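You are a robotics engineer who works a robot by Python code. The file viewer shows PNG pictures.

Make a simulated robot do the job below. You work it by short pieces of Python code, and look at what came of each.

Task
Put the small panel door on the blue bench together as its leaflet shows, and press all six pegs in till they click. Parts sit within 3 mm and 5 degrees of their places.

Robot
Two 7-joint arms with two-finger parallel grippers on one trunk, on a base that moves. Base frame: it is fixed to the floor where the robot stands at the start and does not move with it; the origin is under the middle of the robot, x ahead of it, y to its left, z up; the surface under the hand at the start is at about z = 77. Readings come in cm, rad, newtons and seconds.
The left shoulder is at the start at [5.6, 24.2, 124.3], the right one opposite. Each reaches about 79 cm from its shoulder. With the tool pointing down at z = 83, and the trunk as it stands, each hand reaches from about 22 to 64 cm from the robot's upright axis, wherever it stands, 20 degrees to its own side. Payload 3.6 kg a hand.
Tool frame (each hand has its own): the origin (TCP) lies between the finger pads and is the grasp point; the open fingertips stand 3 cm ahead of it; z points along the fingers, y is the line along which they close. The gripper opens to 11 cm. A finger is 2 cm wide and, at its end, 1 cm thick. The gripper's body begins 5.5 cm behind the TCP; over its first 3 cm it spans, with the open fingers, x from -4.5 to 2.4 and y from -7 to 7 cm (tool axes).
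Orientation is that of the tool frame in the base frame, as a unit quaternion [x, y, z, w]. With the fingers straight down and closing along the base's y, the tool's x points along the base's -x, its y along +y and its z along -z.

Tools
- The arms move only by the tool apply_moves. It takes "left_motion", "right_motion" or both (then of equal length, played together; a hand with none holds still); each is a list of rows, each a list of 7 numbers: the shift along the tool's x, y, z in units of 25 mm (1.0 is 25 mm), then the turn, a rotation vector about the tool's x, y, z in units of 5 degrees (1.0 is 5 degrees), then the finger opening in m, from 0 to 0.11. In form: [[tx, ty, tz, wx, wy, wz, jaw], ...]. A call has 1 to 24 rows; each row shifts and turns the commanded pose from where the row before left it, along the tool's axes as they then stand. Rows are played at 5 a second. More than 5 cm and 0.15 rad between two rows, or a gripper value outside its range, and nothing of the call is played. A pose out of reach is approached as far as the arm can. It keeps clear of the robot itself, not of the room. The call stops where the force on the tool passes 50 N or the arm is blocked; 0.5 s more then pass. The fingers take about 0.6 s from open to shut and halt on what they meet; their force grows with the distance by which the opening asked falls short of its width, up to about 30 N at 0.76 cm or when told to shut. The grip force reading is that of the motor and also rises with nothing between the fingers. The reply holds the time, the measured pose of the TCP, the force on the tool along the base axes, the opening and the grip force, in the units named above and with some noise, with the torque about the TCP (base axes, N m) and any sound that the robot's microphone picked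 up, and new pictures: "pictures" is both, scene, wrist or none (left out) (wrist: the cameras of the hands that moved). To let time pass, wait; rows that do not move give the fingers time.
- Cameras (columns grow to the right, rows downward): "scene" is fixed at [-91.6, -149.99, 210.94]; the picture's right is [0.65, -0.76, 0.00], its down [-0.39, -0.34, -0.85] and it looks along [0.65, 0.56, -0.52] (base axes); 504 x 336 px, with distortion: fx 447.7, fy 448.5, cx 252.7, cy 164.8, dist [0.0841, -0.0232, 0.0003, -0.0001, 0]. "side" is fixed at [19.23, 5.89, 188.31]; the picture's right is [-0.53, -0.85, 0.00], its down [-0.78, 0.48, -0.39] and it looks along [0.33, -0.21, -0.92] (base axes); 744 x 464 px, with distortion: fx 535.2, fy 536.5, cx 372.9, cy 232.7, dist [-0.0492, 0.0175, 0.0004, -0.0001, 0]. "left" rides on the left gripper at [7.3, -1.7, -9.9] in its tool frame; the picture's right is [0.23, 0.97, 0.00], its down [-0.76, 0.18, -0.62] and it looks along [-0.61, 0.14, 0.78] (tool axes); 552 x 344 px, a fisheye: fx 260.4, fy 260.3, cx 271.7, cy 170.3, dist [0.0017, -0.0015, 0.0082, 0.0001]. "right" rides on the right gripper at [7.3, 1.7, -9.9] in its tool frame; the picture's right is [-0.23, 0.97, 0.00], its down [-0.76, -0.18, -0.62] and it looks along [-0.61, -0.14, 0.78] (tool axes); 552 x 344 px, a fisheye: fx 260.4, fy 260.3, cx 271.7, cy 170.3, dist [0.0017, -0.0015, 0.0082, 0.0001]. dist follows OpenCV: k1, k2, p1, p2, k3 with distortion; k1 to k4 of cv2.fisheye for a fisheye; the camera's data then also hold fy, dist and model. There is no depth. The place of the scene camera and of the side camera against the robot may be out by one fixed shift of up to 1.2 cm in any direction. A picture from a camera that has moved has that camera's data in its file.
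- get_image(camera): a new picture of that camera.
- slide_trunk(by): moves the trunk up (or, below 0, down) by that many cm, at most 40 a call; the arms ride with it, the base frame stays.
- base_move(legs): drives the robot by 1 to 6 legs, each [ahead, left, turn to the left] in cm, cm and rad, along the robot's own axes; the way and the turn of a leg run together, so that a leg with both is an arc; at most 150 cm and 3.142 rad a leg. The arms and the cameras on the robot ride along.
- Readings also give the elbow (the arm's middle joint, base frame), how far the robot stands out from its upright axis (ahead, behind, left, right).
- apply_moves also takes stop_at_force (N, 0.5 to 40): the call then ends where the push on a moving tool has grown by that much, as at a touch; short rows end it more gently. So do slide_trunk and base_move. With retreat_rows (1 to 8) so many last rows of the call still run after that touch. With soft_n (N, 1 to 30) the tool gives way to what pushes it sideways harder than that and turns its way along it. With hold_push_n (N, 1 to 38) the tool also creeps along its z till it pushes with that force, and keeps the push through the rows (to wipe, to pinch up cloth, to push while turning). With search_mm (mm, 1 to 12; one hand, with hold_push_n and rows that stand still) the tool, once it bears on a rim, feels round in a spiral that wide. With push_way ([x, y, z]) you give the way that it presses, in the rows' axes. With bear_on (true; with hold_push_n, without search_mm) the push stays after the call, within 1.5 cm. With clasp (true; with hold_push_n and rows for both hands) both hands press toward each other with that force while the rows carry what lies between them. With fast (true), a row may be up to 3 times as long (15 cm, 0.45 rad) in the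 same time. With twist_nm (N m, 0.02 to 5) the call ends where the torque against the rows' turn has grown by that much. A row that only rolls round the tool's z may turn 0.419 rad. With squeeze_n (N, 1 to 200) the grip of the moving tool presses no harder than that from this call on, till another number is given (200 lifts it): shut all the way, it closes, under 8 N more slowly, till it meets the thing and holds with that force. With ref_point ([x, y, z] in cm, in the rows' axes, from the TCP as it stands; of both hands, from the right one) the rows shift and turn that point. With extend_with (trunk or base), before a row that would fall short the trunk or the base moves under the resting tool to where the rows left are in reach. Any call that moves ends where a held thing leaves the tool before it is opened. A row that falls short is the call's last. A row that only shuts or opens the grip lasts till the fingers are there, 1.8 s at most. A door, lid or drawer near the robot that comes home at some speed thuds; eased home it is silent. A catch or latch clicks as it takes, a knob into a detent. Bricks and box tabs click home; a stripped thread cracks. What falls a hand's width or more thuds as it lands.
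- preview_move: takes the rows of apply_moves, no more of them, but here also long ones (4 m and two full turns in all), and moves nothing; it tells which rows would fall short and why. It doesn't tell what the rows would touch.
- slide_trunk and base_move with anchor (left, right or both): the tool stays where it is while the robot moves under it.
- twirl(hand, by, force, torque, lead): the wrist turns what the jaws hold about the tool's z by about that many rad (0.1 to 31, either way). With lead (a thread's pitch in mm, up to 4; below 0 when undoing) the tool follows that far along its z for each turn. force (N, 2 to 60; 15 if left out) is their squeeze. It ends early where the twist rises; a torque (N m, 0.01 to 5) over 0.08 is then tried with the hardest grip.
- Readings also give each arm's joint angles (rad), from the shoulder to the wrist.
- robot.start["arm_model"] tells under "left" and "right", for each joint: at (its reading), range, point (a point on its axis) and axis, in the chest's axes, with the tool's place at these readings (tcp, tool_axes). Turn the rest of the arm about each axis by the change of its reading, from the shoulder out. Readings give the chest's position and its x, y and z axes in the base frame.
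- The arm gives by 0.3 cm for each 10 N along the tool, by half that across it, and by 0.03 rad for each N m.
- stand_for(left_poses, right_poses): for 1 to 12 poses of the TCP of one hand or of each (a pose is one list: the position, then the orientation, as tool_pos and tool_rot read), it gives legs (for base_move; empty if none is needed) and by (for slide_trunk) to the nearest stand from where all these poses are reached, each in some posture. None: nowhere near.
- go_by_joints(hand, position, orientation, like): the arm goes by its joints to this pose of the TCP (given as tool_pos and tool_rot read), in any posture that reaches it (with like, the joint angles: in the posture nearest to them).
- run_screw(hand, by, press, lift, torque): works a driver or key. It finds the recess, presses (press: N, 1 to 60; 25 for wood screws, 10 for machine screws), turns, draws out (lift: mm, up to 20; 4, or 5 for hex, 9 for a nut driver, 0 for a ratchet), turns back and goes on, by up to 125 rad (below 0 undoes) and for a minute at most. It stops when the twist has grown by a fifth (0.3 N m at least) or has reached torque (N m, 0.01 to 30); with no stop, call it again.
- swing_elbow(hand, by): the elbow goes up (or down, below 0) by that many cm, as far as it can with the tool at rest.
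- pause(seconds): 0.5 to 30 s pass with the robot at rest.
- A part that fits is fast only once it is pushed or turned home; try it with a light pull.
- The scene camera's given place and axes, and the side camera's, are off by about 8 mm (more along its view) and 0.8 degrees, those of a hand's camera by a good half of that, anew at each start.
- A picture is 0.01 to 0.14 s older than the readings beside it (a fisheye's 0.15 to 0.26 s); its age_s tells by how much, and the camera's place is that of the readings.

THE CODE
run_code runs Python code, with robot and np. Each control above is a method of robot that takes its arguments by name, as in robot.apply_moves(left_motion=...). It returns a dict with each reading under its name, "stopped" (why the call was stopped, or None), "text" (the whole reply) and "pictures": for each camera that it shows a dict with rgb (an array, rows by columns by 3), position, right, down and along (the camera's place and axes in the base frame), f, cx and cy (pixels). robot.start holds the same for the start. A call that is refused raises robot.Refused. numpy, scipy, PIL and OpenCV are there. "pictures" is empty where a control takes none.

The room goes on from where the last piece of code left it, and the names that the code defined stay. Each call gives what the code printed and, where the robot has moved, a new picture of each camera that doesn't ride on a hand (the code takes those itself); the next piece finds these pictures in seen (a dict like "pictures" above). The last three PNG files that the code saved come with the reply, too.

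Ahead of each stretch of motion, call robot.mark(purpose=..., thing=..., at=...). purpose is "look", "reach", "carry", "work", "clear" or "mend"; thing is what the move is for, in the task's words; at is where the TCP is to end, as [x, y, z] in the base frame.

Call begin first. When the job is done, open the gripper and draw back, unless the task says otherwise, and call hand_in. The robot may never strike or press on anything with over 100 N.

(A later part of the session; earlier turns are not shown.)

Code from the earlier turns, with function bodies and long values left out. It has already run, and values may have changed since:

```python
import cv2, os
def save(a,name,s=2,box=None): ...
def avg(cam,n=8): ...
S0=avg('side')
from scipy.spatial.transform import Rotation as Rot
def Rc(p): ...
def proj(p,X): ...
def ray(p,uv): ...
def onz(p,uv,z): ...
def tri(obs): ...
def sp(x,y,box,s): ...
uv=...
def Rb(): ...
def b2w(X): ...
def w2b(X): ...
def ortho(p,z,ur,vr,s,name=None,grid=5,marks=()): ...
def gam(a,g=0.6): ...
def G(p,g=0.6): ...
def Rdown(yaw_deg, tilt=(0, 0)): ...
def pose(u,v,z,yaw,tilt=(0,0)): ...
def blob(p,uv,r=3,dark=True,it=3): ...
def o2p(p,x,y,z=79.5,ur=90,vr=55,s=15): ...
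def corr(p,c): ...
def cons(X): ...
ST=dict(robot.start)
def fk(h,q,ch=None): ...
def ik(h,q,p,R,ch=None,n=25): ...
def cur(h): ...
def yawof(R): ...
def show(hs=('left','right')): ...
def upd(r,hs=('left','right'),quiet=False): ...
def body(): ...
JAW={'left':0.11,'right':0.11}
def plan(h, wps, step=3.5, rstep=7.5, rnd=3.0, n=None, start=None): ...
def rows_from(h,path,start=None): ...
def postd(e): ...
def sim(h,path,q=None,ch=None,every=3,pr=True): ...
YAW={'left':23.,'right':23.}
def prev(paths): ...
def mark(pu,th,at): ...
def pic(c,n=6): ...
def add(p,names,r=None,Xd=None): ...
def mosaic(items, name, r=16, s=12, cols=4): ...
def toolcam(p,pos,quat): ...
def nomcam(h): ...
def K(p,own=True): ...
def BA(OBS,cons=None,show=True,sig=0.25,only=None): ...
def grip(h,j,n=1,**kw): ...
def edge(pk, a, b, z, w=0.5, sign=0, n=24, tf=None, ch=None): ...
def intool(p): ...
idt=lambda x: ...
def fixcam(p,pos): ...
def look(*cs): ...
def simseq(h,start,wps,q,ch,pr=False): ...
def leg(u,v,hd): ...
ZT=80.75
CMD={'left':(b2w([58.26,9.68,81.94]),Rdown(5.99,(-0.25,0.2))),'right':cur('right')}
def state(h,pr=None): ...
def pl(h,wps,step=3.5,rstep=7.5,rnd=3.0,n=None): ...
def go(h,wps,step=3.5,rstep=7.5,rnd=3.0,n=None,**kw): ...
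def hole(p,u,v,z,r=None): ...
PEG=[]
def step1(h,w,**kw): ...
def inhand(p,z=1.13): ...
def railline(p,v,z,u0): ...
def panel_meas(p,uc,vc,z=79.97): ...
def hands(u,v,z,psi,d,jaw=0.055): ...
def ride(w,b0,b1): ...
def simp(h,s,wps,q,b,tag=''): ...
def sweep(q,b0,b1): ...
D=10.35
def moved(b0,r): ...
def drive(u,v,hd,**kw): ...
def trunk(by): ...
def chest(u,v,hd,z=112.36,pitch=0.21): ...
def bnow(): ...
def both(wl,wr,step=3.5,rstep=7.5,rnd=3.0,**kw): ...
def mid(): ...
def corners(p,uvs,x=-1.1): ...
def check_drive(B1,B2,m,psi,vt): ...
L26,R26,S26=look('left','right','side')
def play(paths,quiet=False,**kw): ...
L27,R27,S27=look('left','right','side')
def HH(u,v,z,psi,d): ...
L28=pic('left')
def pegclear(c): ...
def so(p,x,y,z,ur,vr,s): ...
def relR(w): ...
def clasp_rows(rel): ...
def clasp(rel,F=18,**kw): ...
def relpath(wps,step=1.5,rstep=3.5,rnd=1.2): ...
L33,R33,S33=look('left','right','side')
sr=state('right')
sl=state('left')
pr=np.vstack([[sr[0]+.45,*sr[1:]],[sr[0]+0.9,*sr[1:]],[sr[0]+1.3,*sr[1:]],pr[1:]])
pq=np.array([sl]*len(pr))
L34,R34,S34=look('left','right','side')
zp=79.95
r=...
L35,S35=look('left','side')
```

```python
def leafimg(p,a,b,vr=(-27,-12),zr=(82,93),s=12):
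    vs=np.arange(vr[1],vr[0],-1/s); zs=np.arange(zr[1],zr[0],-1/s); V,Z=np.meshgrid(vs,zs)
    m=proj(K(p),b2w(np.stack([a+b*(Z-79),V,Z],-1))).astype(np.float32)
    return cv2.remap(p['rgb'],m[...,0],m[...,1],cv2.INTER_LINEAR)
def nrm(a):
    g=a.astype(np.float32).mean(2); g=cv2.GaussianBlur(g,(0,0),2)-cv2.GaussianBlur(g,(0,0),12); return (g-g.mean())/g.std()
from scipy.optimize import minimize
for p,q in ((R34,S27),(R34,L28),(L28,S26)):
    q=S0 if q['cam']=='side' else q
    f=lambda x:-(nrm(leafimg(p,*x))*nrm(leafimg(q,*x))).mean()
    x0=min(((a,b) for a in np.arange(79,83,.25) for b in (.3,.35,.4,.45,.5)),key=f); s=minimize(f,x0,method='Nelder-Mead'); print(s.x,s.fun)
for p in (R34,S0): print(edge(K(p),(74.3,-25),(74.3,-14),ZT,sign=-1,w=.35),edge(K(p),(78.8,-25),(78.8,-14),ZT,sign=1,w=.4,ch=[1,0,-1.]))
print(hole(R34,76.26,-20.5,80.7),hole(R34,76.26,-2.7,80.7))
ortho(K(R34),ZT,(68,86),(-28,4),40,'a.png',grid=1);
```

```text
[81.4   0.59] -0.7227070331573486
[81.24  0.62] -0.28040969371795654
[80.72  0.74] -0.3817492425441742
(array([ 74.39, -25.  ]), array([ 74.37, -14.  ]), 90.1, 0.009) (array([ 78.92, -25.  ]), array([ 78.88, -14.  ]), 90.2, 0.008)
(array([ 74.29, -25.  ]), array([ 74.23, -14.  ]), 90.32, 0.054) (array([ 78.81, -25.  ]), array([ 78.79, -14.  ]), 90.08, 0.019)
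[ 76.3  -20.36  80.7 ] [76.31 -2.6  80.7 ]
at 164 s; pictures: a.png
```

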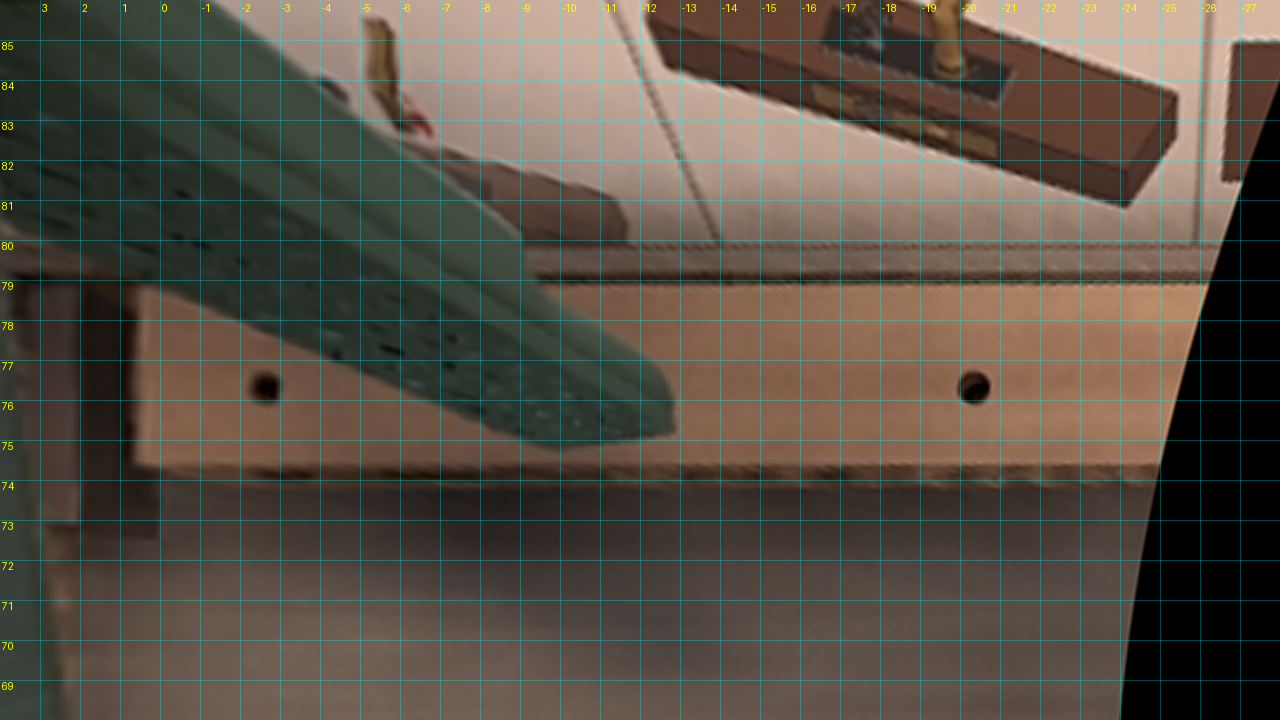

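```python
mark('reach','second stile',(76.6,-20.45,81.92))
p1=pl('left',[(53.2,16.1,82.6,0,0.07,0,-5),(51,17,86,0,0.07,0,-5),(39,39.5,87,0,0.05,0,0)],step=3,rnd=1)
p2=pl('right',[(76.6,-20.45,86.5,-270,0.057),(76.6,-20.45,81.95,-270,0.057)],rnd=1.5,n=len(p1))
sim('left',p1,every=5)
play({'left':p1,'right':p2})
R36,S36=look('right','side'); show(['right'])
print(hole(R36,76.26,-20.5,80.72), edge(intool(R36),(-5,2.27),(6,2.27),1.2,tf=idt,sign=-1),edge(intool(R36),(-5,-2.27),(6,-2.27),1.2,tf=idt,sign=1))
print(hole(S36,54,42.8,79.88),hole(S36,54,25,79.88),hole(S36,54,7.1,79.88))
save(gam(R36['rgb'],.8),'b.png',2.5)
def stile_clear(pa):
    out=[]
    for w in pa:
        R=Rot.from_euler('z',np.radians(w[3]+270)); cs=R.apply([[a,b,0] for a in(-2.3,2.3) for b in(-21.1,21.1)])+[w[0],w[1],0]
        dist=lambda pg:(lambda l:np.hypot(max(abs(l[0])-2.3,0),max(abs(l[1])-21.1,0)))(R.inv().apply([pg[0]-w[0],pg[1]-w[1],0]))
        out.append([*w[:4],min(dist(pg) for pg in PEG)-.65,81.1+.55*(w[2]-3.2-79)-cs[:,0].max(),min(dist((40,39.5+k)) for k in(-4.5,4.5))])
    return np.array(out)
WS=[(76.3,-20.45,85.5,-270,0),(72,-12,86.6,-260,0),(62,7,86.6,-220,0),(58,19,86.6,-180,0),(56,24.5,86.6,-135,0),(49,24.92,86.2,-95,0),(48.6,24.92,84.5,-90,0),(48.6,24.92,82.7,-90,0)]
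pa=pl('right',WS,step=3,rstep=6,rnd=2.5); print(len(pa)); print(stile_clear(pa)[::2]); sim('right',pa,every=6);
```

```text
4 [48.21 22.23 86.23  0.  ] q [ 1.88  0.1  -1.95  1.36  2.11 -1.39  0.93] err 0.00 elbow [ 21.87  33.49 114.26] post 23
9 [41.63 34.56 86.78  0.  ] q [ 1.9   0.42 -1.97  1.46  2.14 -1.45  0.72] err 0.00 elbow [ 14.26  40.   114.67] post 19
12 [39.  39.5 87.   0. ] q [ 1.9   0.53 -1.97  1.44  2.16 -1.49  0.61] err 0.01 elbow [ 11.41  41.56 114.54] post 20
t 166.9 stopped: None {}
left pos [38.9  39.52 86.97] yaw 0.06 lean [-0.2  -0.16] F [ 0.45 -0.03 -0.5 ] T [0.   0.   0.03] open 4.93 gf 0.1 
   elbow [ 11.29  41.51 114.24] q [ 1.9   0.54 -1.95  1.45  2.15 -1.51  0.63]
right pos [ 76.53 -20.53  82.09] yaw 89.80 lean [ 0.19 -0.13] F [ 0.16 -0.37 -0.3 ] T [0.01 0.01 0.  ] open 5.85 gf 0.1 
   elbow [ 55.67 -39.15 109.5 ] q [ 1.59  1.27 -1.68  1.42 -2.03  1.52  1.97]
right pos [ 76.54 -20.52  82.1 ] yaw 89.80 lean [ 0.19 -0.13] F [0.72 0.09 0.2 ] T [ 0.03  0.01 -0.03] open 5.85 gf 0.0 
   elbow [ 55.67 -39.15 109.5 ] q [ 1.59  1.27 -1.68  1.42 -2.03  1.52  1.97]
[ 76.23 -20.38  80.72] (array([-5.  ,  2.23]), array([6.  , 2.21]), -0.14, 0.005) (array([-5.  , -2.24]), array([ 6.  , -2.26]), -0.15, 0.004)
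[54.07 42.79 79.88] [54.03 25.05 79.88] [53.94  7.02 79.88]
36
[[  76.54  -20.45   82.69 -270.     29.68    2.53   48.5 ]
 [  75.22  -18.32   85.78 -267.48   27.55    4.62   45.5 ]
 [  72.53  -13.05   86.46 -261.18   23.26    5.4    38.59]
 [  69.77   -7.77   86.6  -251.09   18.76    4.73   31.39]
 [  66.99   -2.49   86.6  -239.98   15.38    3.98   24.97]
 [  64.22    2.79   86.6  -228.87   13.62    3.69   19.1 ]
 [  61.78    7.7    86.6  -217.59   13.35    3.62   14.16]
 [  60.57   11.3    86.6  -205.67   13.64    2.94   12.74]
 [  59.37   14.88   86.6  -193.74   14.28    3.1    12.89]
 [  58.2    18.41   86.6  -181.81   14.97    4.16   13.7 ]
 [  57.55   20.24   86.6  -169.89   13.64    4.79   15.32]
 [  57.02   21.69   86.6  -157.96   11.35    6.08   16.42]
 [  56.49   23.15   86.6  -146.03    8.59    8.24   16.74]
 [  55.77   24.45   86.59 -134.11    6.2    11.4    16.37]
 [  53.76   24.63   86.47 -122.18    4.01   16.51   14.86]
 [  51.67   24.76   86.35 -110.25    3.31   22.25   12.19]
 [  49.58   24.88   86.23  -98.33    2.78   28.4     8.65]
 [  48.61   24.92   83.42  -90.18    3.11   30.79    6.35]]
5 [  71.16  -10.41   86.6  -256.64] q [ 1.71  1.15 -1.67  1.64 -2.12  1.68  2.01] err 0.00 elbow [ 57.7  -35.55 110.59] post 95
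11 [  62.83    5.43   86.6  -223.31] q [ 1.73  0.74 -1.7   1.62 -2.13  1.69  1.81] err 0.00 elbow [ 59.87 -22.98 110.38] post 83
17 [  58.78   16.67   86.6  -187.78] q [ 1.76  0.37 -1.74  1.32 -2.05  1.66  1.26] err 0.00 elbow [ 57.43 -11.78 110.78] post 72
23 [  56.76   22.42   86.6  -152.  ] q [ 1.77  0.16 -1.79  1.06 -1.96  1.64  0.6 ] err 0.00 elbow [ 54.15  -5.89 111.04] post 65
29 [  52.71   24.7    86.41 -116.22] q [ 1.78  0.07 -1.83  1.06 -1.92  1.61  0.07] err 0.00 elbow [ 52.4   -3.63 111.37] post 63
35 [ 48.6   24.92  82.7  -90.  ] q [ 1.73  0.03 -1.87  1.13 -1.93  1.53 -0.24] err 0.01 elbow [ 51.52  -2.76 109.66] post 62
at 167 s; pictures: scene, side, b.png
```

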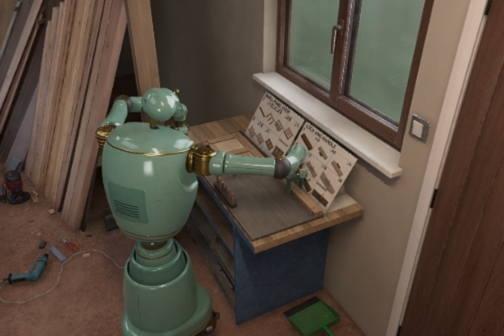

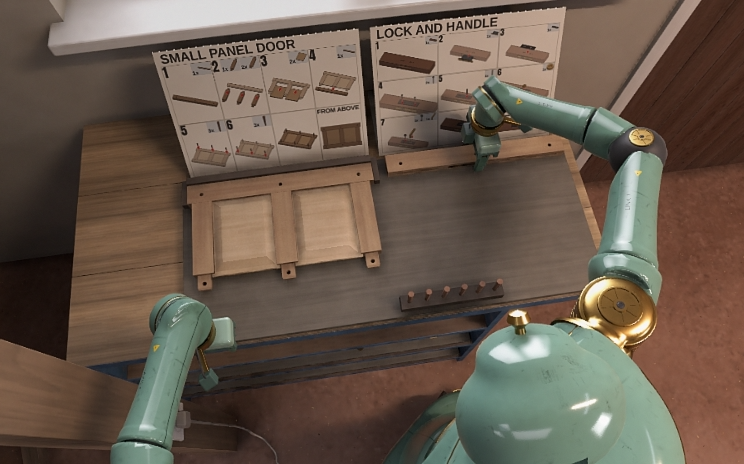

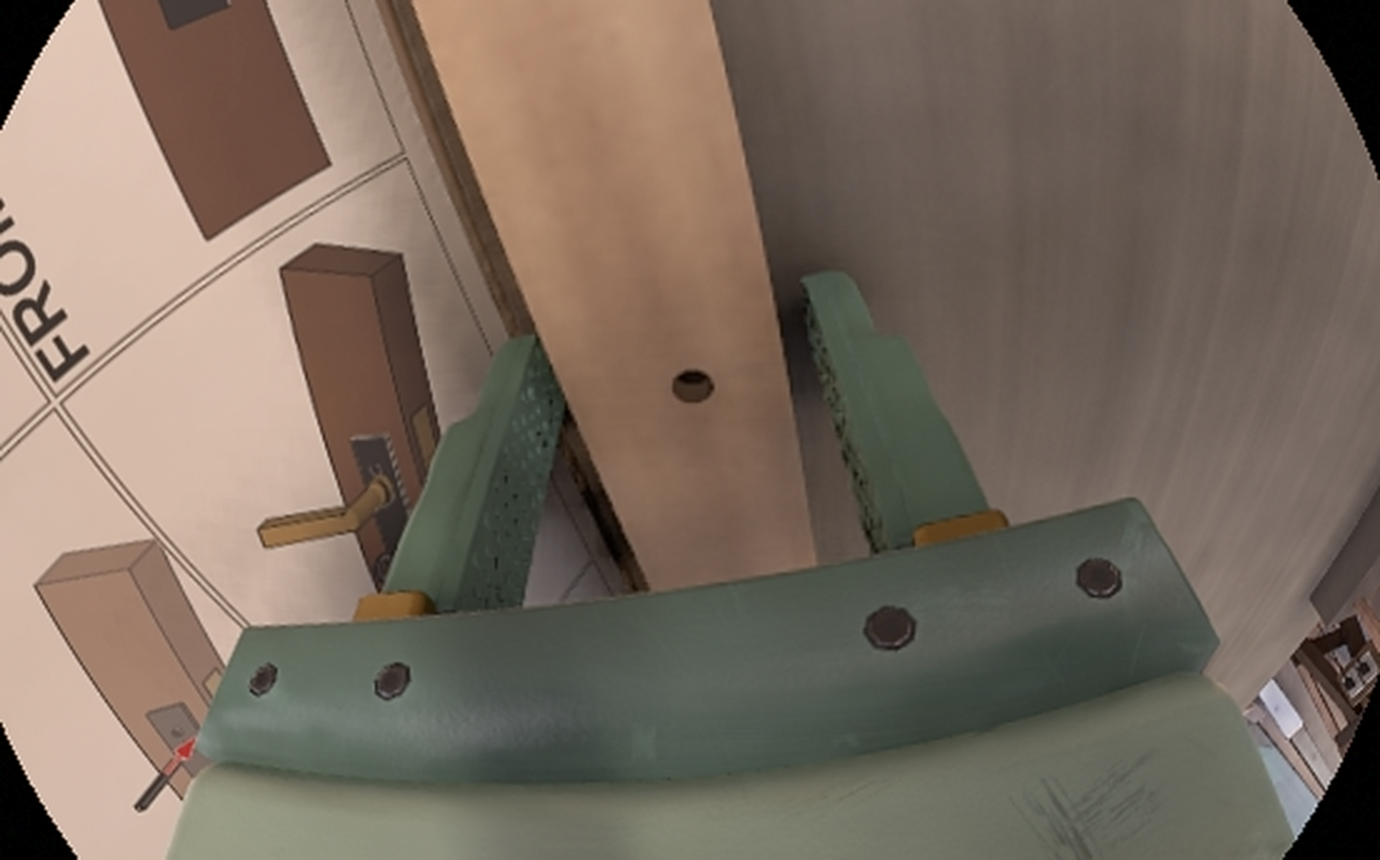

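```python
def inhandR(p,z=1.17):
    k=intool(p); a=edge(k,(-4.5,2.27),(5.5,2.27),z,tf=idt,sign=-1); b=edge(k,(-4.5,-2.27),(5.5,-2.27),z,tf=idt,sign=1)
    w0=a[0][1]-b[0][1]; w1=a[1][1]-b[1][1]; h=onz(k,blob(p,proj(k,[0,0.3,z]),11),z)
    print('sunk front %.2f rear %.2f ; mid y %.2f %.2f ang %.2f'%(11*(4.52/w0-1),11*(4.52/w1-1),(a[0][1]+b[0][1])/2,(a[1][1]+b[1][1])/2,(a[2]+b[2])/2),'hole',h)
play({'right':np.array([[76.6,-20.32,81.78,-270,0.057,0,0]]*2+[[76.6,-20.32,81.78,-270,0.0,0,0]])})
R37=look('right'); inhandR(R37); ZG=ST['right_tool_pos'][2]; show(['right'])
mark('carry','second stile',(48.6,24.92,81.9))
r=go('right',[(76.3,-20.35,85.5,-270,0),(72,-12,86.4,-260,0),(67,-3,86.4,-242,0)],step=2.5,rstep=5,rnd=2)
R38,S38=look('right','side'); inhandR(R38)
save(gam(R38['rgb'],.8),'b.png',2)
```

```text
t 168.8 stopped: None {'left_mean force': [-0.13, -0.05, 0.13], 'right_mean force': [-0.36, -0.07, 0.0]}
right pos [ 76.66 -20.43  81.88] yaw 89.80 lean [ 0.19 -0.13] F [-1.07 -1.32  0.  ] T [-0.13 -0.   -0.03] open 4.49 gf 30.2 
   elbow [ 55.99 -38.81 109.4 ] q [ 1.59  1.26 -1.68  1.41 -2.03  1.51  1.97]
sunk front -0.14 rear -0.03 ; mid y 0.00 -0.04 ang -0.27 hole [-0.    0.34  1.17]
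right pos [ 76.67 -20.42  81.88] yaw 89.80 lean [ 0.19 -0.13] F [-1.11 -1.23 -0.6 ] T [0.03 0.01 0.01] open 4.49 gf 30.3 
   elbow [ 55.99 -38.81 109.4 ] q [ 1.59  1.26 -1.68  1.41 -2.03  1.51  1.97]
t 172.2 stopped: None {}
right pos [67.03 -2.97 86.33] yaw 118.01 lean [0.25 0.03] F [-0.1  0.5 -2.1] T [ 0.05  0.04 -0.02] open 4.49 gf 30.4 
   elbow [ 59.13 -30.57 110.68] q [ 1.7   0.98 -1.68  1.69 -2.15  1.68  1.97]
sunk front -0.04 rear -0.06 ; mid y 0.00 -0.04 ang -0.26 hole [-0.01  0.32  1.17]
at 173 s; pictures: scene, side, b.png
```

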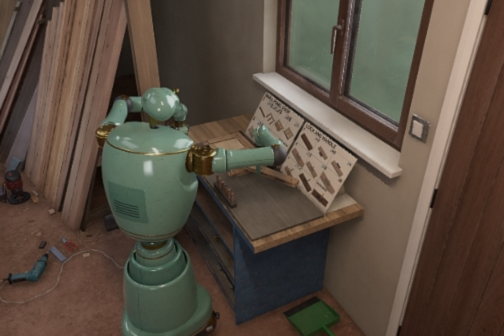

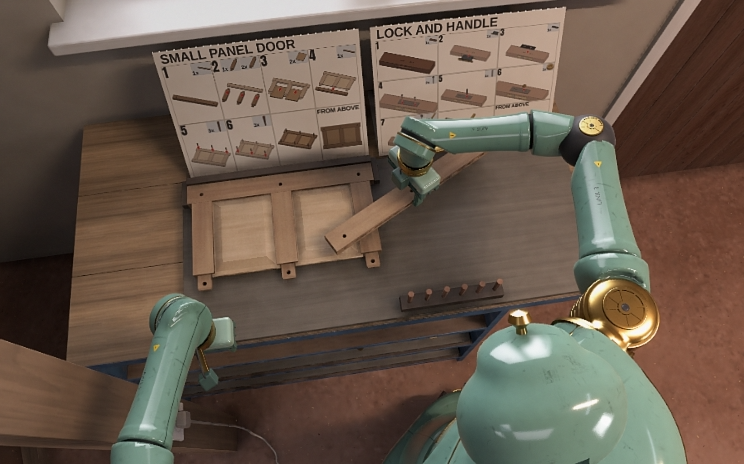

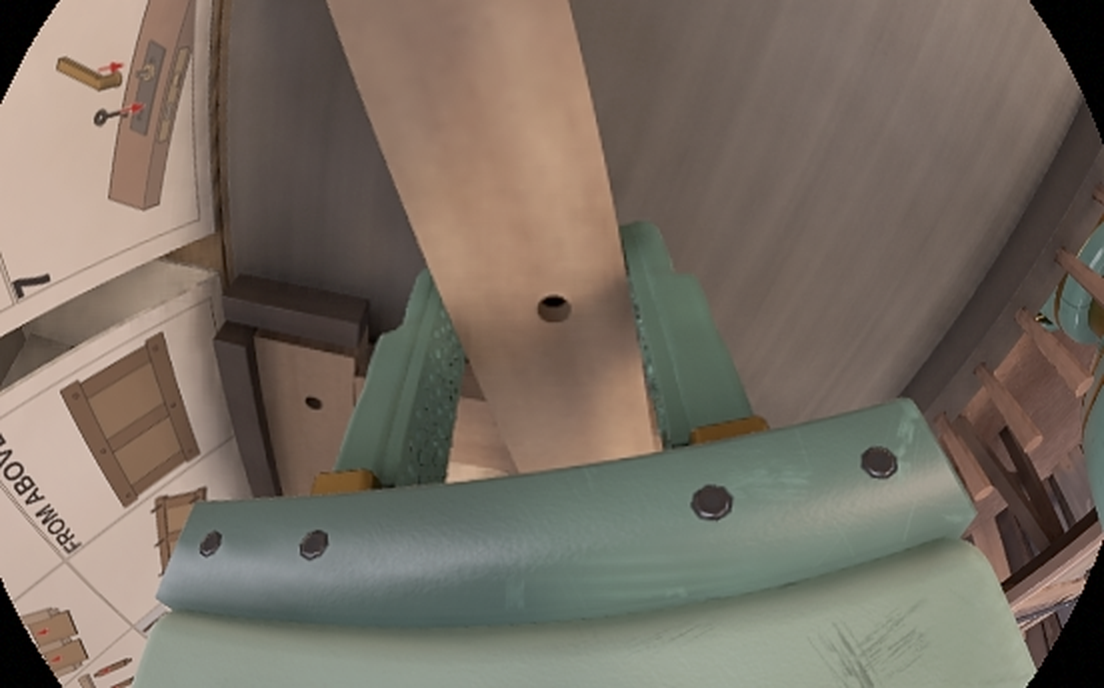

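```python
WS=[(61.3,7,86.4,-220,0),(57.3,19,86.4,-180,0),(56,25,86.4,-135,0),(49.5,25.1,86,-97,0),(48.7,24.94,84.5,-90.2,0),(48.7,24.94,82.6,-90.2,0)]
pa=pl('right',WS,step=3,rstep=6.5,rnd=2.2); c=stile_clear(pa); print(len(pa),c[:,4:].min(0)); print(pa[-5:,:4])
play({'right':pa})
L39,R39,S39=look('left','right','side'); inhandR(R39); dz=ST['right_tool_pos'][2]-ZG
print(hole(S39,49,42.7,80.64+dz),hole(S39,49,7.15,80.64+dz),hole(S39,54,42.8,79.88),hole(S39,54,7.05,79.88))
print('R',hole(R39,49,24.94,80.72+dz),'L',hole(L39,49,42.7,80.7+dz))
save(gam(R39['rgb'],.8),'b.png',2.5); save(gam(L39['rgb'],.8),'c.png',2); ortho(K(S39),80.75,(38,66),(0,50),28,'a.png',grid=2);
```

```text
27 [2.96 3.49 6.44]
[[  50.89   25.08   86.09 -105.15]
 [  49.83   25.09   85.94  -98.79]
 [  48.99   25.     84.93  -92.69]
 [  48.72   24.94   83.29  -90.38]
 [  48.7    24.94   82.6   -90.2 ]]
t 178.7 stopped: None {}
right pos [48.84 25.09 82.38] yaw -90.77 lean [ 0.41 -0.41] F [ 0.12 -0.28 -1.6 ] T [ 0.01 -0.01  0.01] open 4.49 gf 30.2 
   elbow [ 51.17  -2.55 109.59] q [ 1.73  0.02 -1.88  1.11 -1.92  1.51 -0.23]
sunk front -0.07 rear -0.05 ; mid y -0.00 -0.03 ang -0.15 hole [-0.04  0.34  1.17]
[49.46 42.68 81.15] [49.06  7.25 81.15] [54.07 42.81 79.88] [53.94  7.03 79.88]
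R [49.21 25.03 81.23] L [49.44 42.72 81.21]
at 179 s; pictures: scene, side, b.png, c.png, a.png
```

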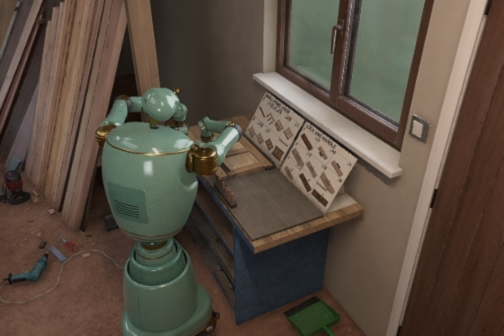

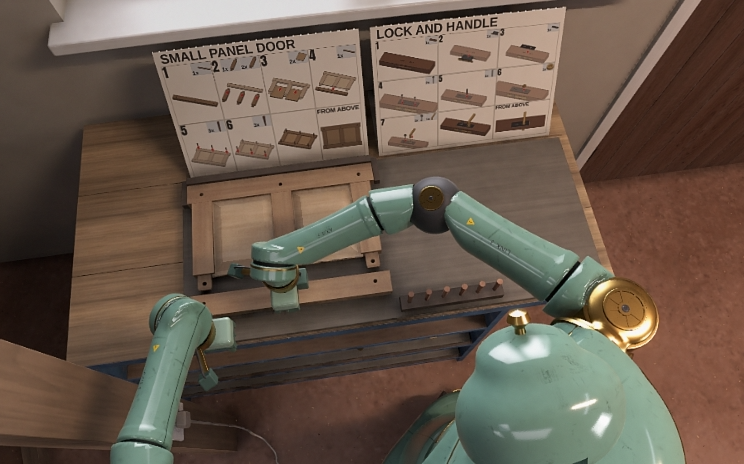

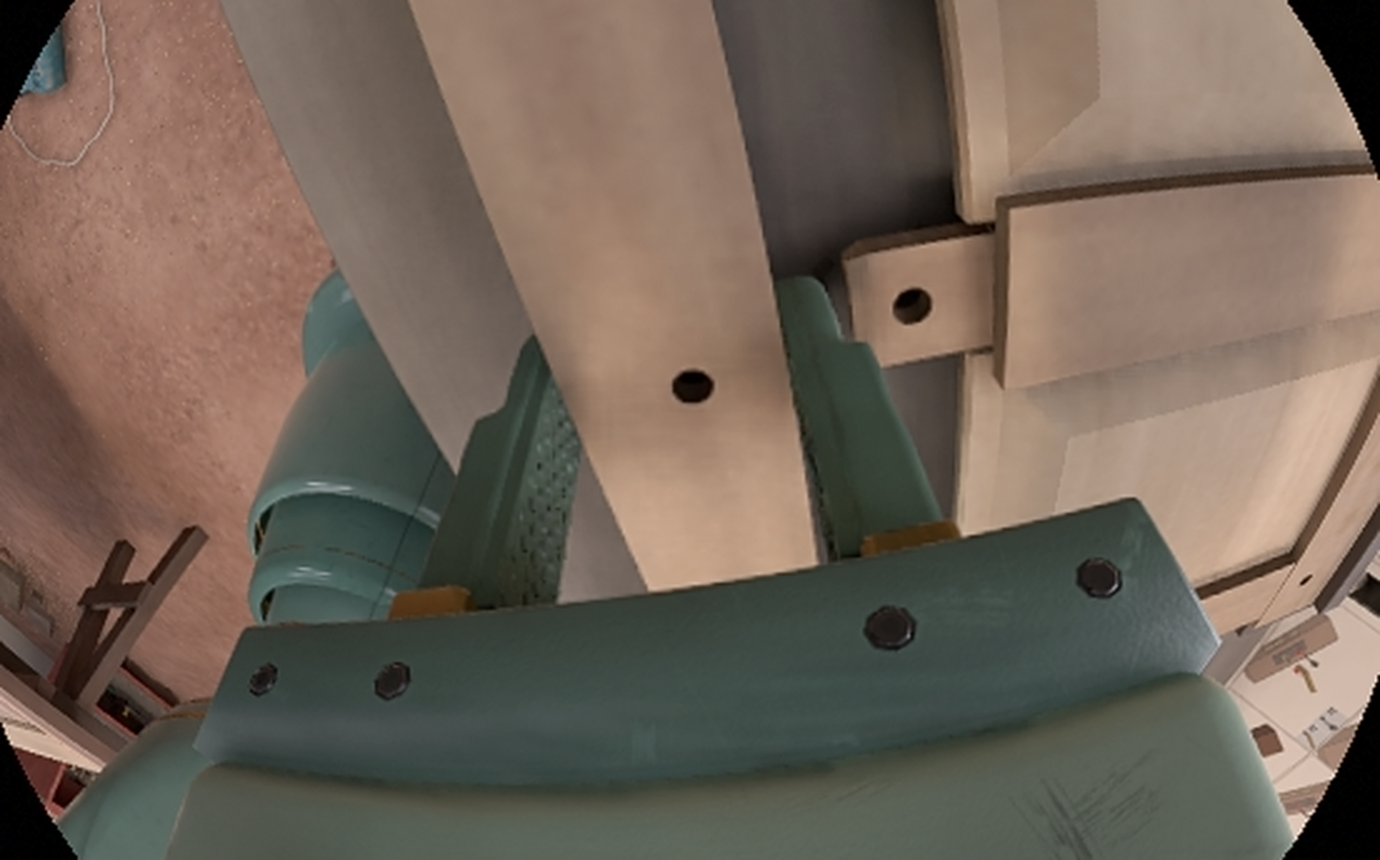

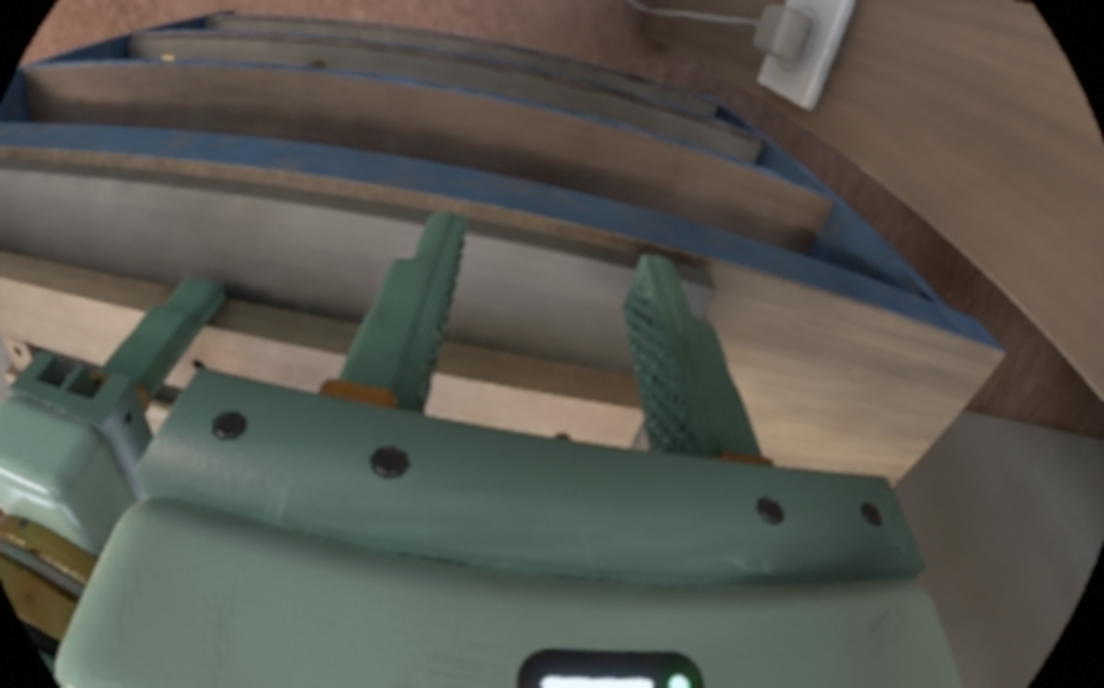

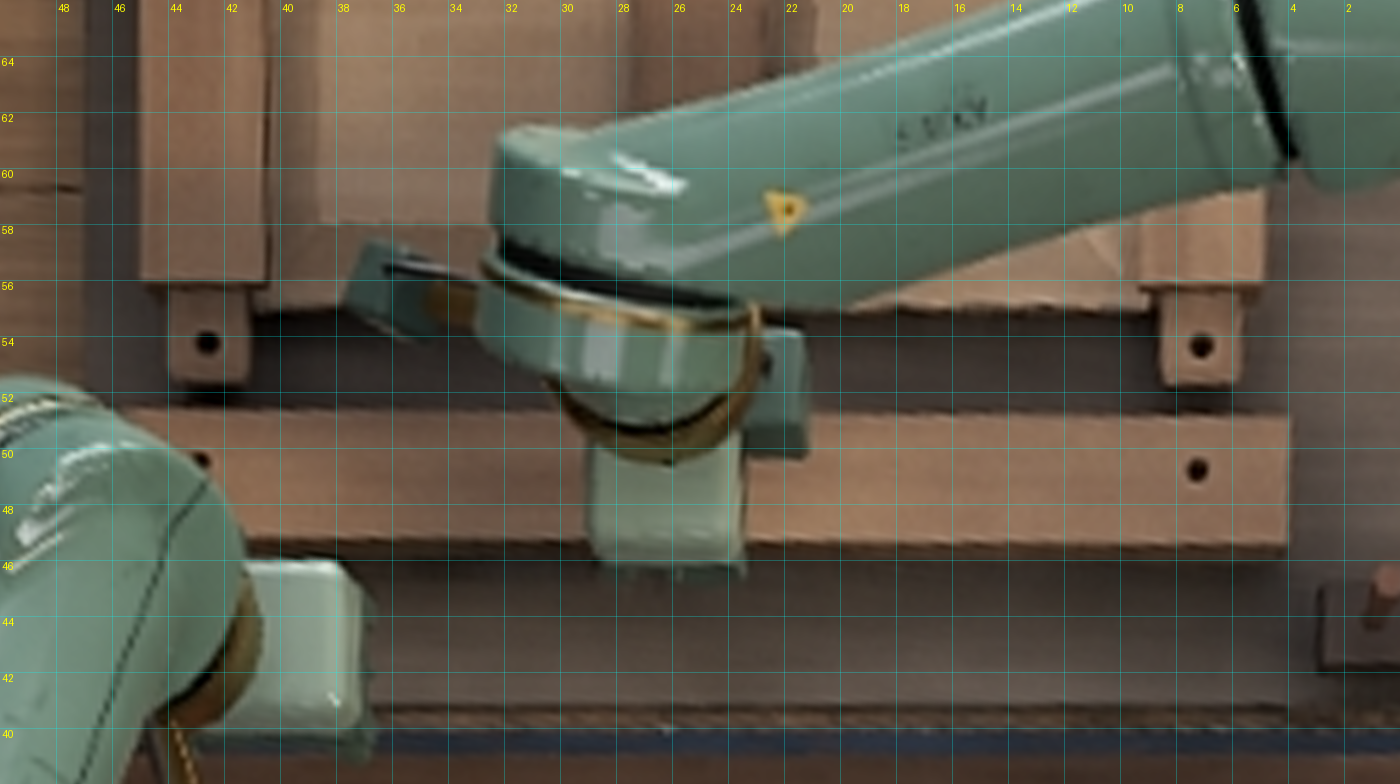

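```python
print(hole(R39,54,25.04,79.97))
go('right',[(48.6,24.82,82.05,-89.8,0,0.3,0.3)],step=0.4)
R40,S40=look('right','side'); show(['right'])
print('S',hole(S40,49,7.15,80.64),hole(S40,54,42.8,79.88),hole(S40,54,7.05,79.88),edge(K(S40),(46.5,6),(46.5,22),ZT,sign=-1,w=.4),edge(K(S40),(46.5,30),(46.5,40),ZT,sign=-1,w=.4))
print('R',hole(R40,49,24.94,80.72),hole(R40,54,25.04,79.97))
```

```text
[54.09 25.1  79.97]
t 180.4 stopped: None {}
right pos [48.74 24.88 81.89] yaw -90.20 lean [-0.03  0.16] F [-0.08 -0.58 -1.6 ] T [-0.12  0.    0.01] open 4.49 gf 30.3 
   elbow [ 51.63  -2.92 109.37] q [ 1.72  0.03 -1.88  1.12 -1.92  1.5  -0.23]
right pos [48.76 24.88 81.89] yaw -90.20 lean [-0.13  0.22] F [ 1.14 -0.39 -0.7 ] T [-0.11  0.04  0.03] open 4.49 gf 29.8 
   elbow [ 51.63  -2.92 109.37] q [ 1.72  0.03 -1.88  1.12 -1.92  1.5  -0.23]
S [49.06  7.19 80.64] [54.07 42.81 79.88] [53.94  7.03 79.88] (array([46.41,  6.  ]), array([46.43, 22.  ]), 89.95, 0.021) (array([46.44, 30.  ]), array([46.42, 40.  ]), 90.08, 0.024)
R [49.09 24.84 80.72] [54.1  24.95 79.97]
at 181 s; pictures: scene, side
```

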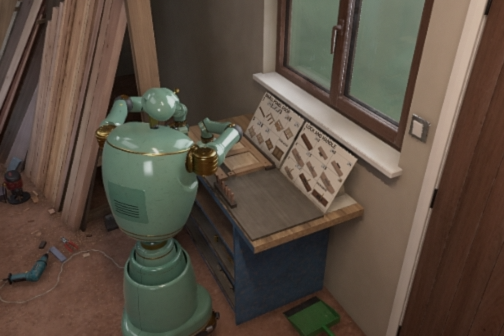

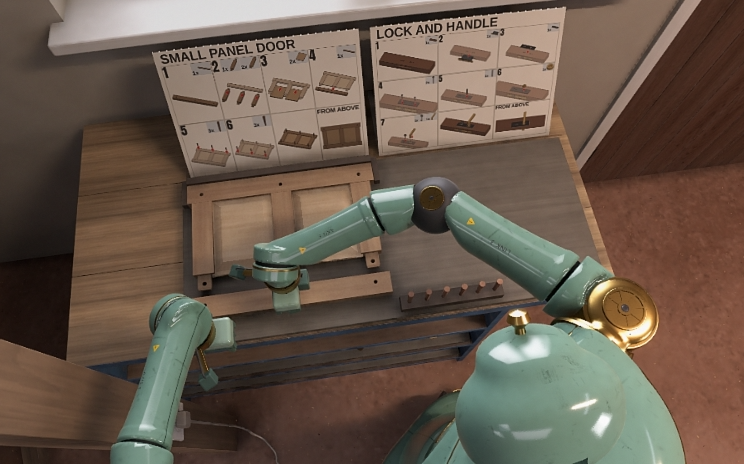

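```python
mark('clear','second stile',(48.7,24.9,85.5))
grip('right',0.052)
mark('reach','second stile',(43.4,11,82.2))
p2=pl('right',[(48.65,24.82,86,-90,0.052),(43.3,11,86,-90,0.03),(43.3,11,82.35,-90,0.03)],step=2.5,rnd=1.5)
p1=pl('left',[(44.3,35.8,85,0,0.07,0,-5),(44.7,35.5,82.25,0,0.07,0,-5)],rnd=1,n=len(p1)-3); p1=np.vstack([[state('left')]*3,p1])
play({'left':p1,'right':p2})
L41,R41,S41=look('left','right','side')
print('S',hole(S41,49,25,80.64),hole(S41,54,25,79.88))
print('R',edge(K(R41),(46.4,13),(46.4,17),ZT,sign=-1,w=.3),'L',edge(K(L41),(46.4,33),(46.4,37),ZT,sign=-1,w=.4))
save(gam(R41['rgb'],.8),'b.png',2.5); save(gam(L41['rgb'],.8),'c.png',2)
k=intool(R39); uv=np.array([(778,276),(822,283),(833,315),(838,340),(866,345)])/2.5; rr=ray(k,uv); print(k['position']+rr*((1-k['position'][0])/rr[:,0])[:,None])
```

```text
t 181.4 stopped: None {'left_mean force': [-0.12, -0.29, -0.2], 'right_mean force': [0.03, -0.01, -0.45]}
right pos [48.76 24.84 81.93] yaw -90.20 lean [-0.13  0.22] F [ 0.49 -0.12 -0.4 ] T [0.01 0.01 0.01] open 5.2 gf 0.1 
   elbow [ 51.63  -2.92 109.37] q [ 1.72  0.03 -1.88  1.12 -1.92  1.5  -0.23]
Traceback (most recent call last):
  File "code60", line 6, in <module>
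    play({'left':p1,'right':p2})
    ~~~~^^^^^^^^^^^^^^^^^^^^^^^^
  File "code45", line 4, in play
    r=robot.apply_moves(**{h+'_motion':rows_from(h,p[i:i+m],CMD[h]) for h,p in paths.items()},**kw)
Refused: give rows for one hand, or as many for the one as for the other
at 181 s; pictures: scene, side
```

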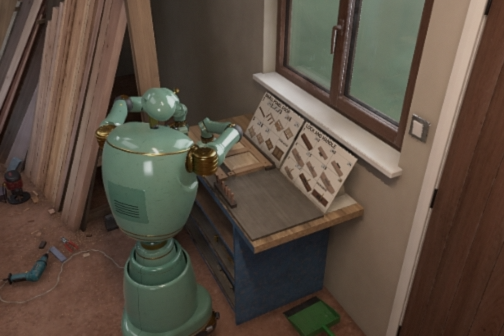

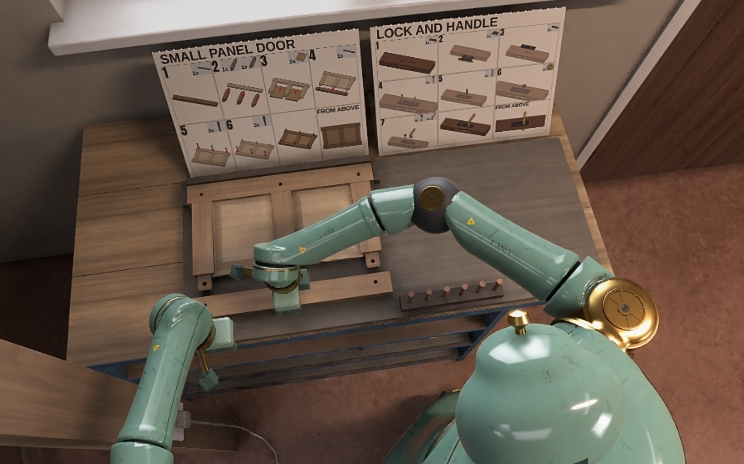

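```python
p2=pl('right',[(48.65,24.82,86.3,-90,0.052),(43.3,11,86.3,-90,0.03),(43.3,11,82.35,-90,0.03)],step=2.5,rnd=1.3); print(p2[:,:5])
p1=pl('left',[(44.3,35.8,85,0,0.07,0,-5),(44.7,35.5,82.25,0,0.07,0,-5)],rnd=1,n=len(p2)-4); p1=np.vstack([[state('left')]*4,p1])
play({'left':p1,'right':p2})
L41,R41,S41=look('left','right','side')
print('S',hole(S41,49,25,80.64),hole(S41,54,25,79.88))
print('R',edge(K(R41),(46.4,13),(46.4,17),ZT,sign=-1,w=.3),'L',edge(K(L41),(46.4,33),(46.4,37),ZT,sign=-1,w=.4))
save(gam(R41['rgb'],.8),'b.png',2.5); save(gam(L41['rgb'],.8),'c.png',2)
k=intool(R39); uv=np.array([(778,276),(822,283),(833,315),(838,340),(866,345)])/2.5; rr=ray(k,uv); print(k['position']+rr*((1-k['position'][0])/rr[:,0])[:,None])
```

```text
[[ 48.61  24.82  82.63 -89.83   0.05]
 [ 48.63  24.82  84.35 -89.91   0.05]
 [ 48.45  24.32  86.11 -89.99   0.05]
 [ 47.69  22.34  86.3  -90.     0.05]
 [ 46.86  20.2   86.3  -90.     0.04]
 [ 46.03  18.05  86.3  -90.     0.04]
 [ 45.2   15.9   86.3  -90.     0.04]
 [ 44.37  13.76  86.3  -90.     0.03]
 [ 43.57  11.7   86.21 -90.     0.03]
 [ 43.3   11.    84.65 -90.     0.03]
 [ 43.3   11.    82.93 -90.     0.03]
 [ 43.3   11.    82.35 -90.     0.03]]
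t 184.4 stopped: None {}
left pos [44.63 35.56 82.22] yaw 0.18 lean [ 4.6  -0.23] F [-1.04 -0.11 -0.1 ] T [-0.01  0.03  0.  ] open 7.13 gf 0.1 
   elbow [ 16.1   39.09 110.89] q [ 1.78  0.36 -1.94  1.3   2.03 -1.34  0.63]
right pos [43.33 11.04 82.04] yaw -90.20 lean [ 0.54 -0.22] F [0.66 1.26 0.  ] T [-0.01 -0.04  0.  ] open 3.07 gf 0.1 
   elbow [ 57.57 -11.88 110.92] q [ 1.78  0.38 -1.94  1.91 -2.12  1.46  0.25]
S [49.07 24.95 80.64] [54.05 25.08 79.88]
R (array([46.43, 13.  ]), array([46.44, 17.  ]), 89.89, 0.006) L (array([46.37, 33.  ]), array([46.39, 37.  ]), 89.76, 0.005)
[[ 1.    2.5   3.08]
 [ 1.    3.33  2.4 ]
 [ 1.    3.28  1.06]
 [ 1.    3.2   0.19]
 [ 1.    3.63 -0.13]]
at 185 s; pictures: scene, side, b.png, c.png
```

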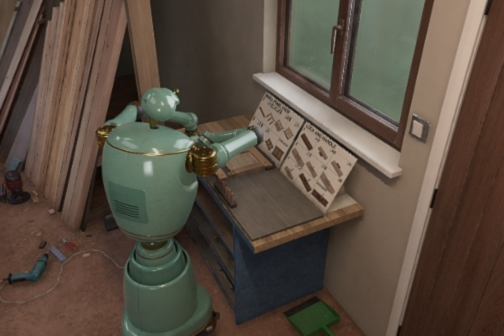

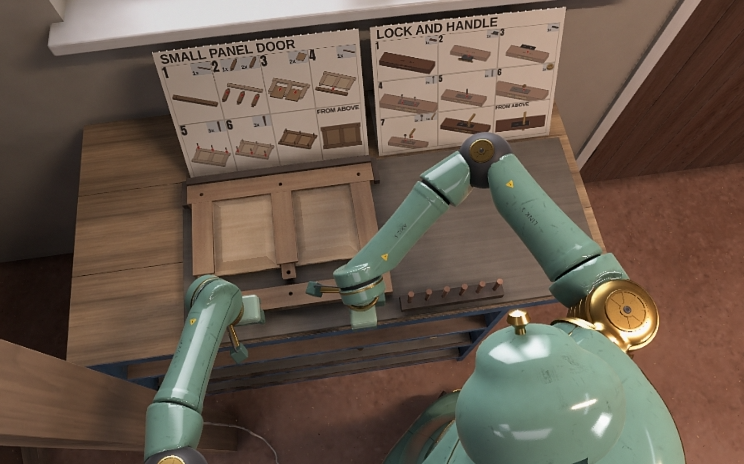

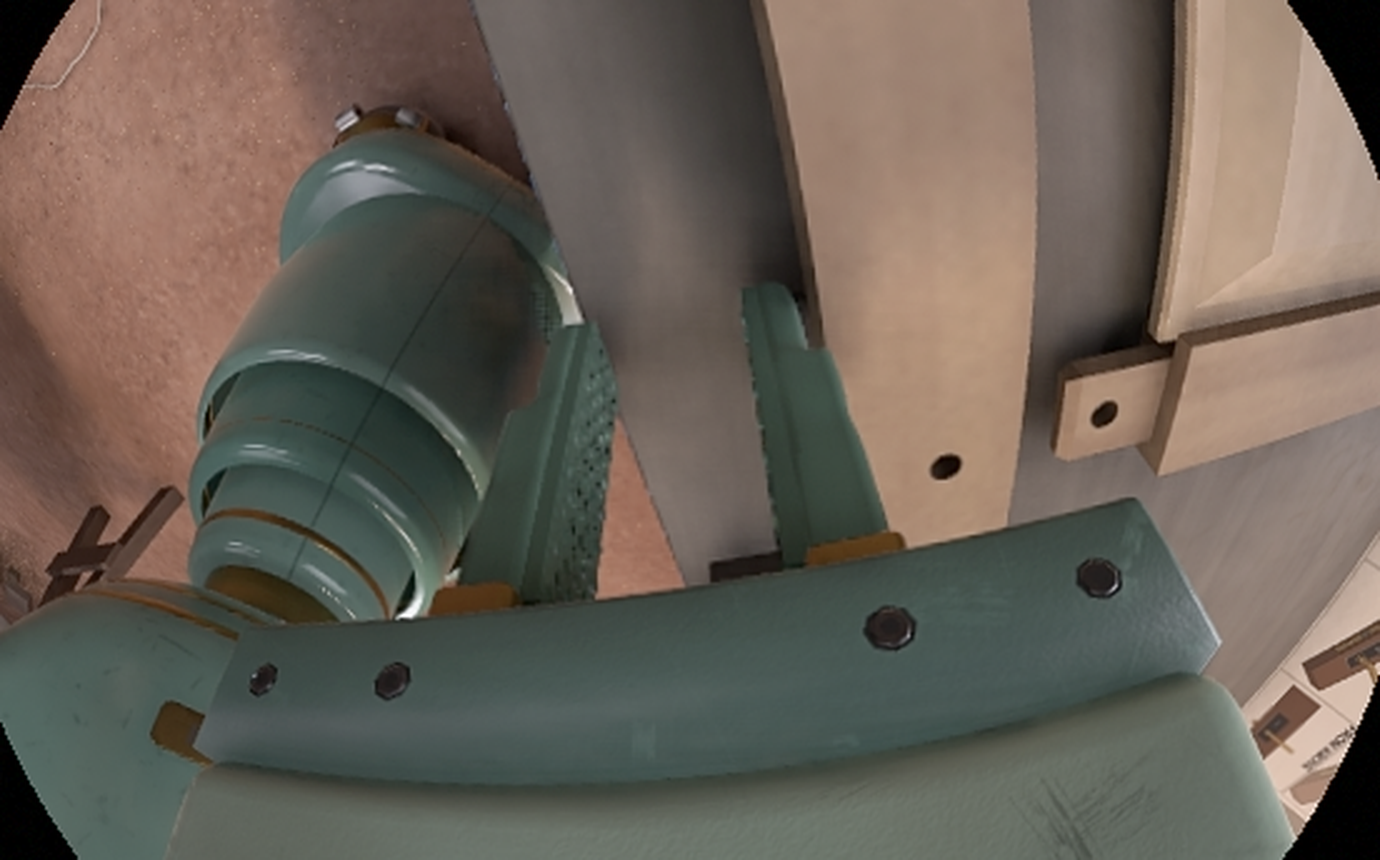

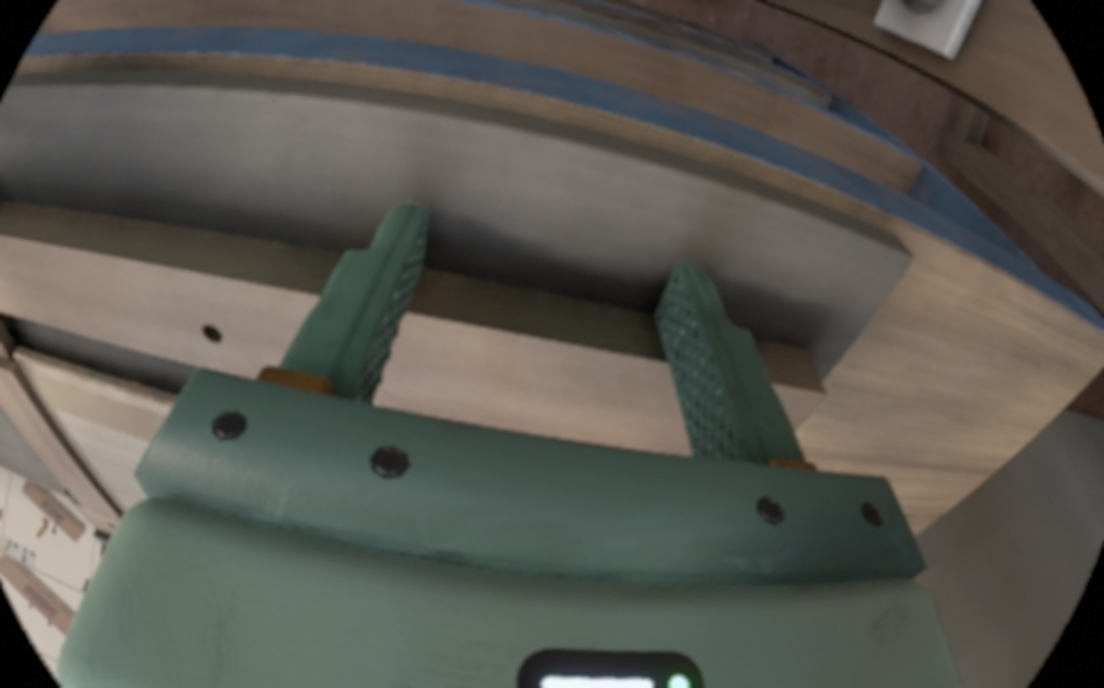

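```python
mark('work','second stile',(48.8,11,82.1))
def push2(d,step,F):
    return both([(44.7+d,35.5,82.25,0,0.07,0,-5)],[(43.3+d,11,82.35,-90,0.03)],step=step,stop_at_force=F)
r=push2(3.6,0.35,9)
L42,R42,S42=look('left','right','side')
print('S',hole(S42,52.1,25,80.64),'R',edge(K(R42),(49.5,13),(49.5,17),ZT,sign=-1,w=.6),'L',edge(K(L42),(49.5,33),(49.5,37),ZT,sign=-1,w=.6))
save(gam(R42['rgb'],.8),'b.png',2); ortho(K(S42),80.75,(40,80),(0,50),26,'a.png',grid=2);
```

```text
t 188.0 stopped: None {}
left pos [48.29 35.52 82.18] yaw 0.18 lean [ 4.6  -0.23] F [-0.63 -0.05  0.  ] T [-0.    0.06  0.04] open 7.12 gf 0.1 
   elbow [ 19.15  36.85 109.94] q [ 1.74  0.24 -1.9   1.08  2.08 -1.39  0.55]
right pos [47.03 11.02 82.07] yaw -90.20 lean [ 0.51 -0.06] F [ 0.   0.  -0.5] T [-0.04  0.01 -0.02] open 3.06 gf 0.1 
   elbow [ 58.18 -13.56 111.38] q [ 1.8   0.43 -1.94  1.84 -2.08  1.45  0.13]
S [52.16 25.   80.64] R (array([49.63, 13.  ]), array([49.62, 17.  ]), 90.24, 0.003) L (array([49.52, 33.  ]), array([49.52, 37.  ]), 89.94, 0.004)
at 189 s; pictures: scene, side, b.png, a.png
```

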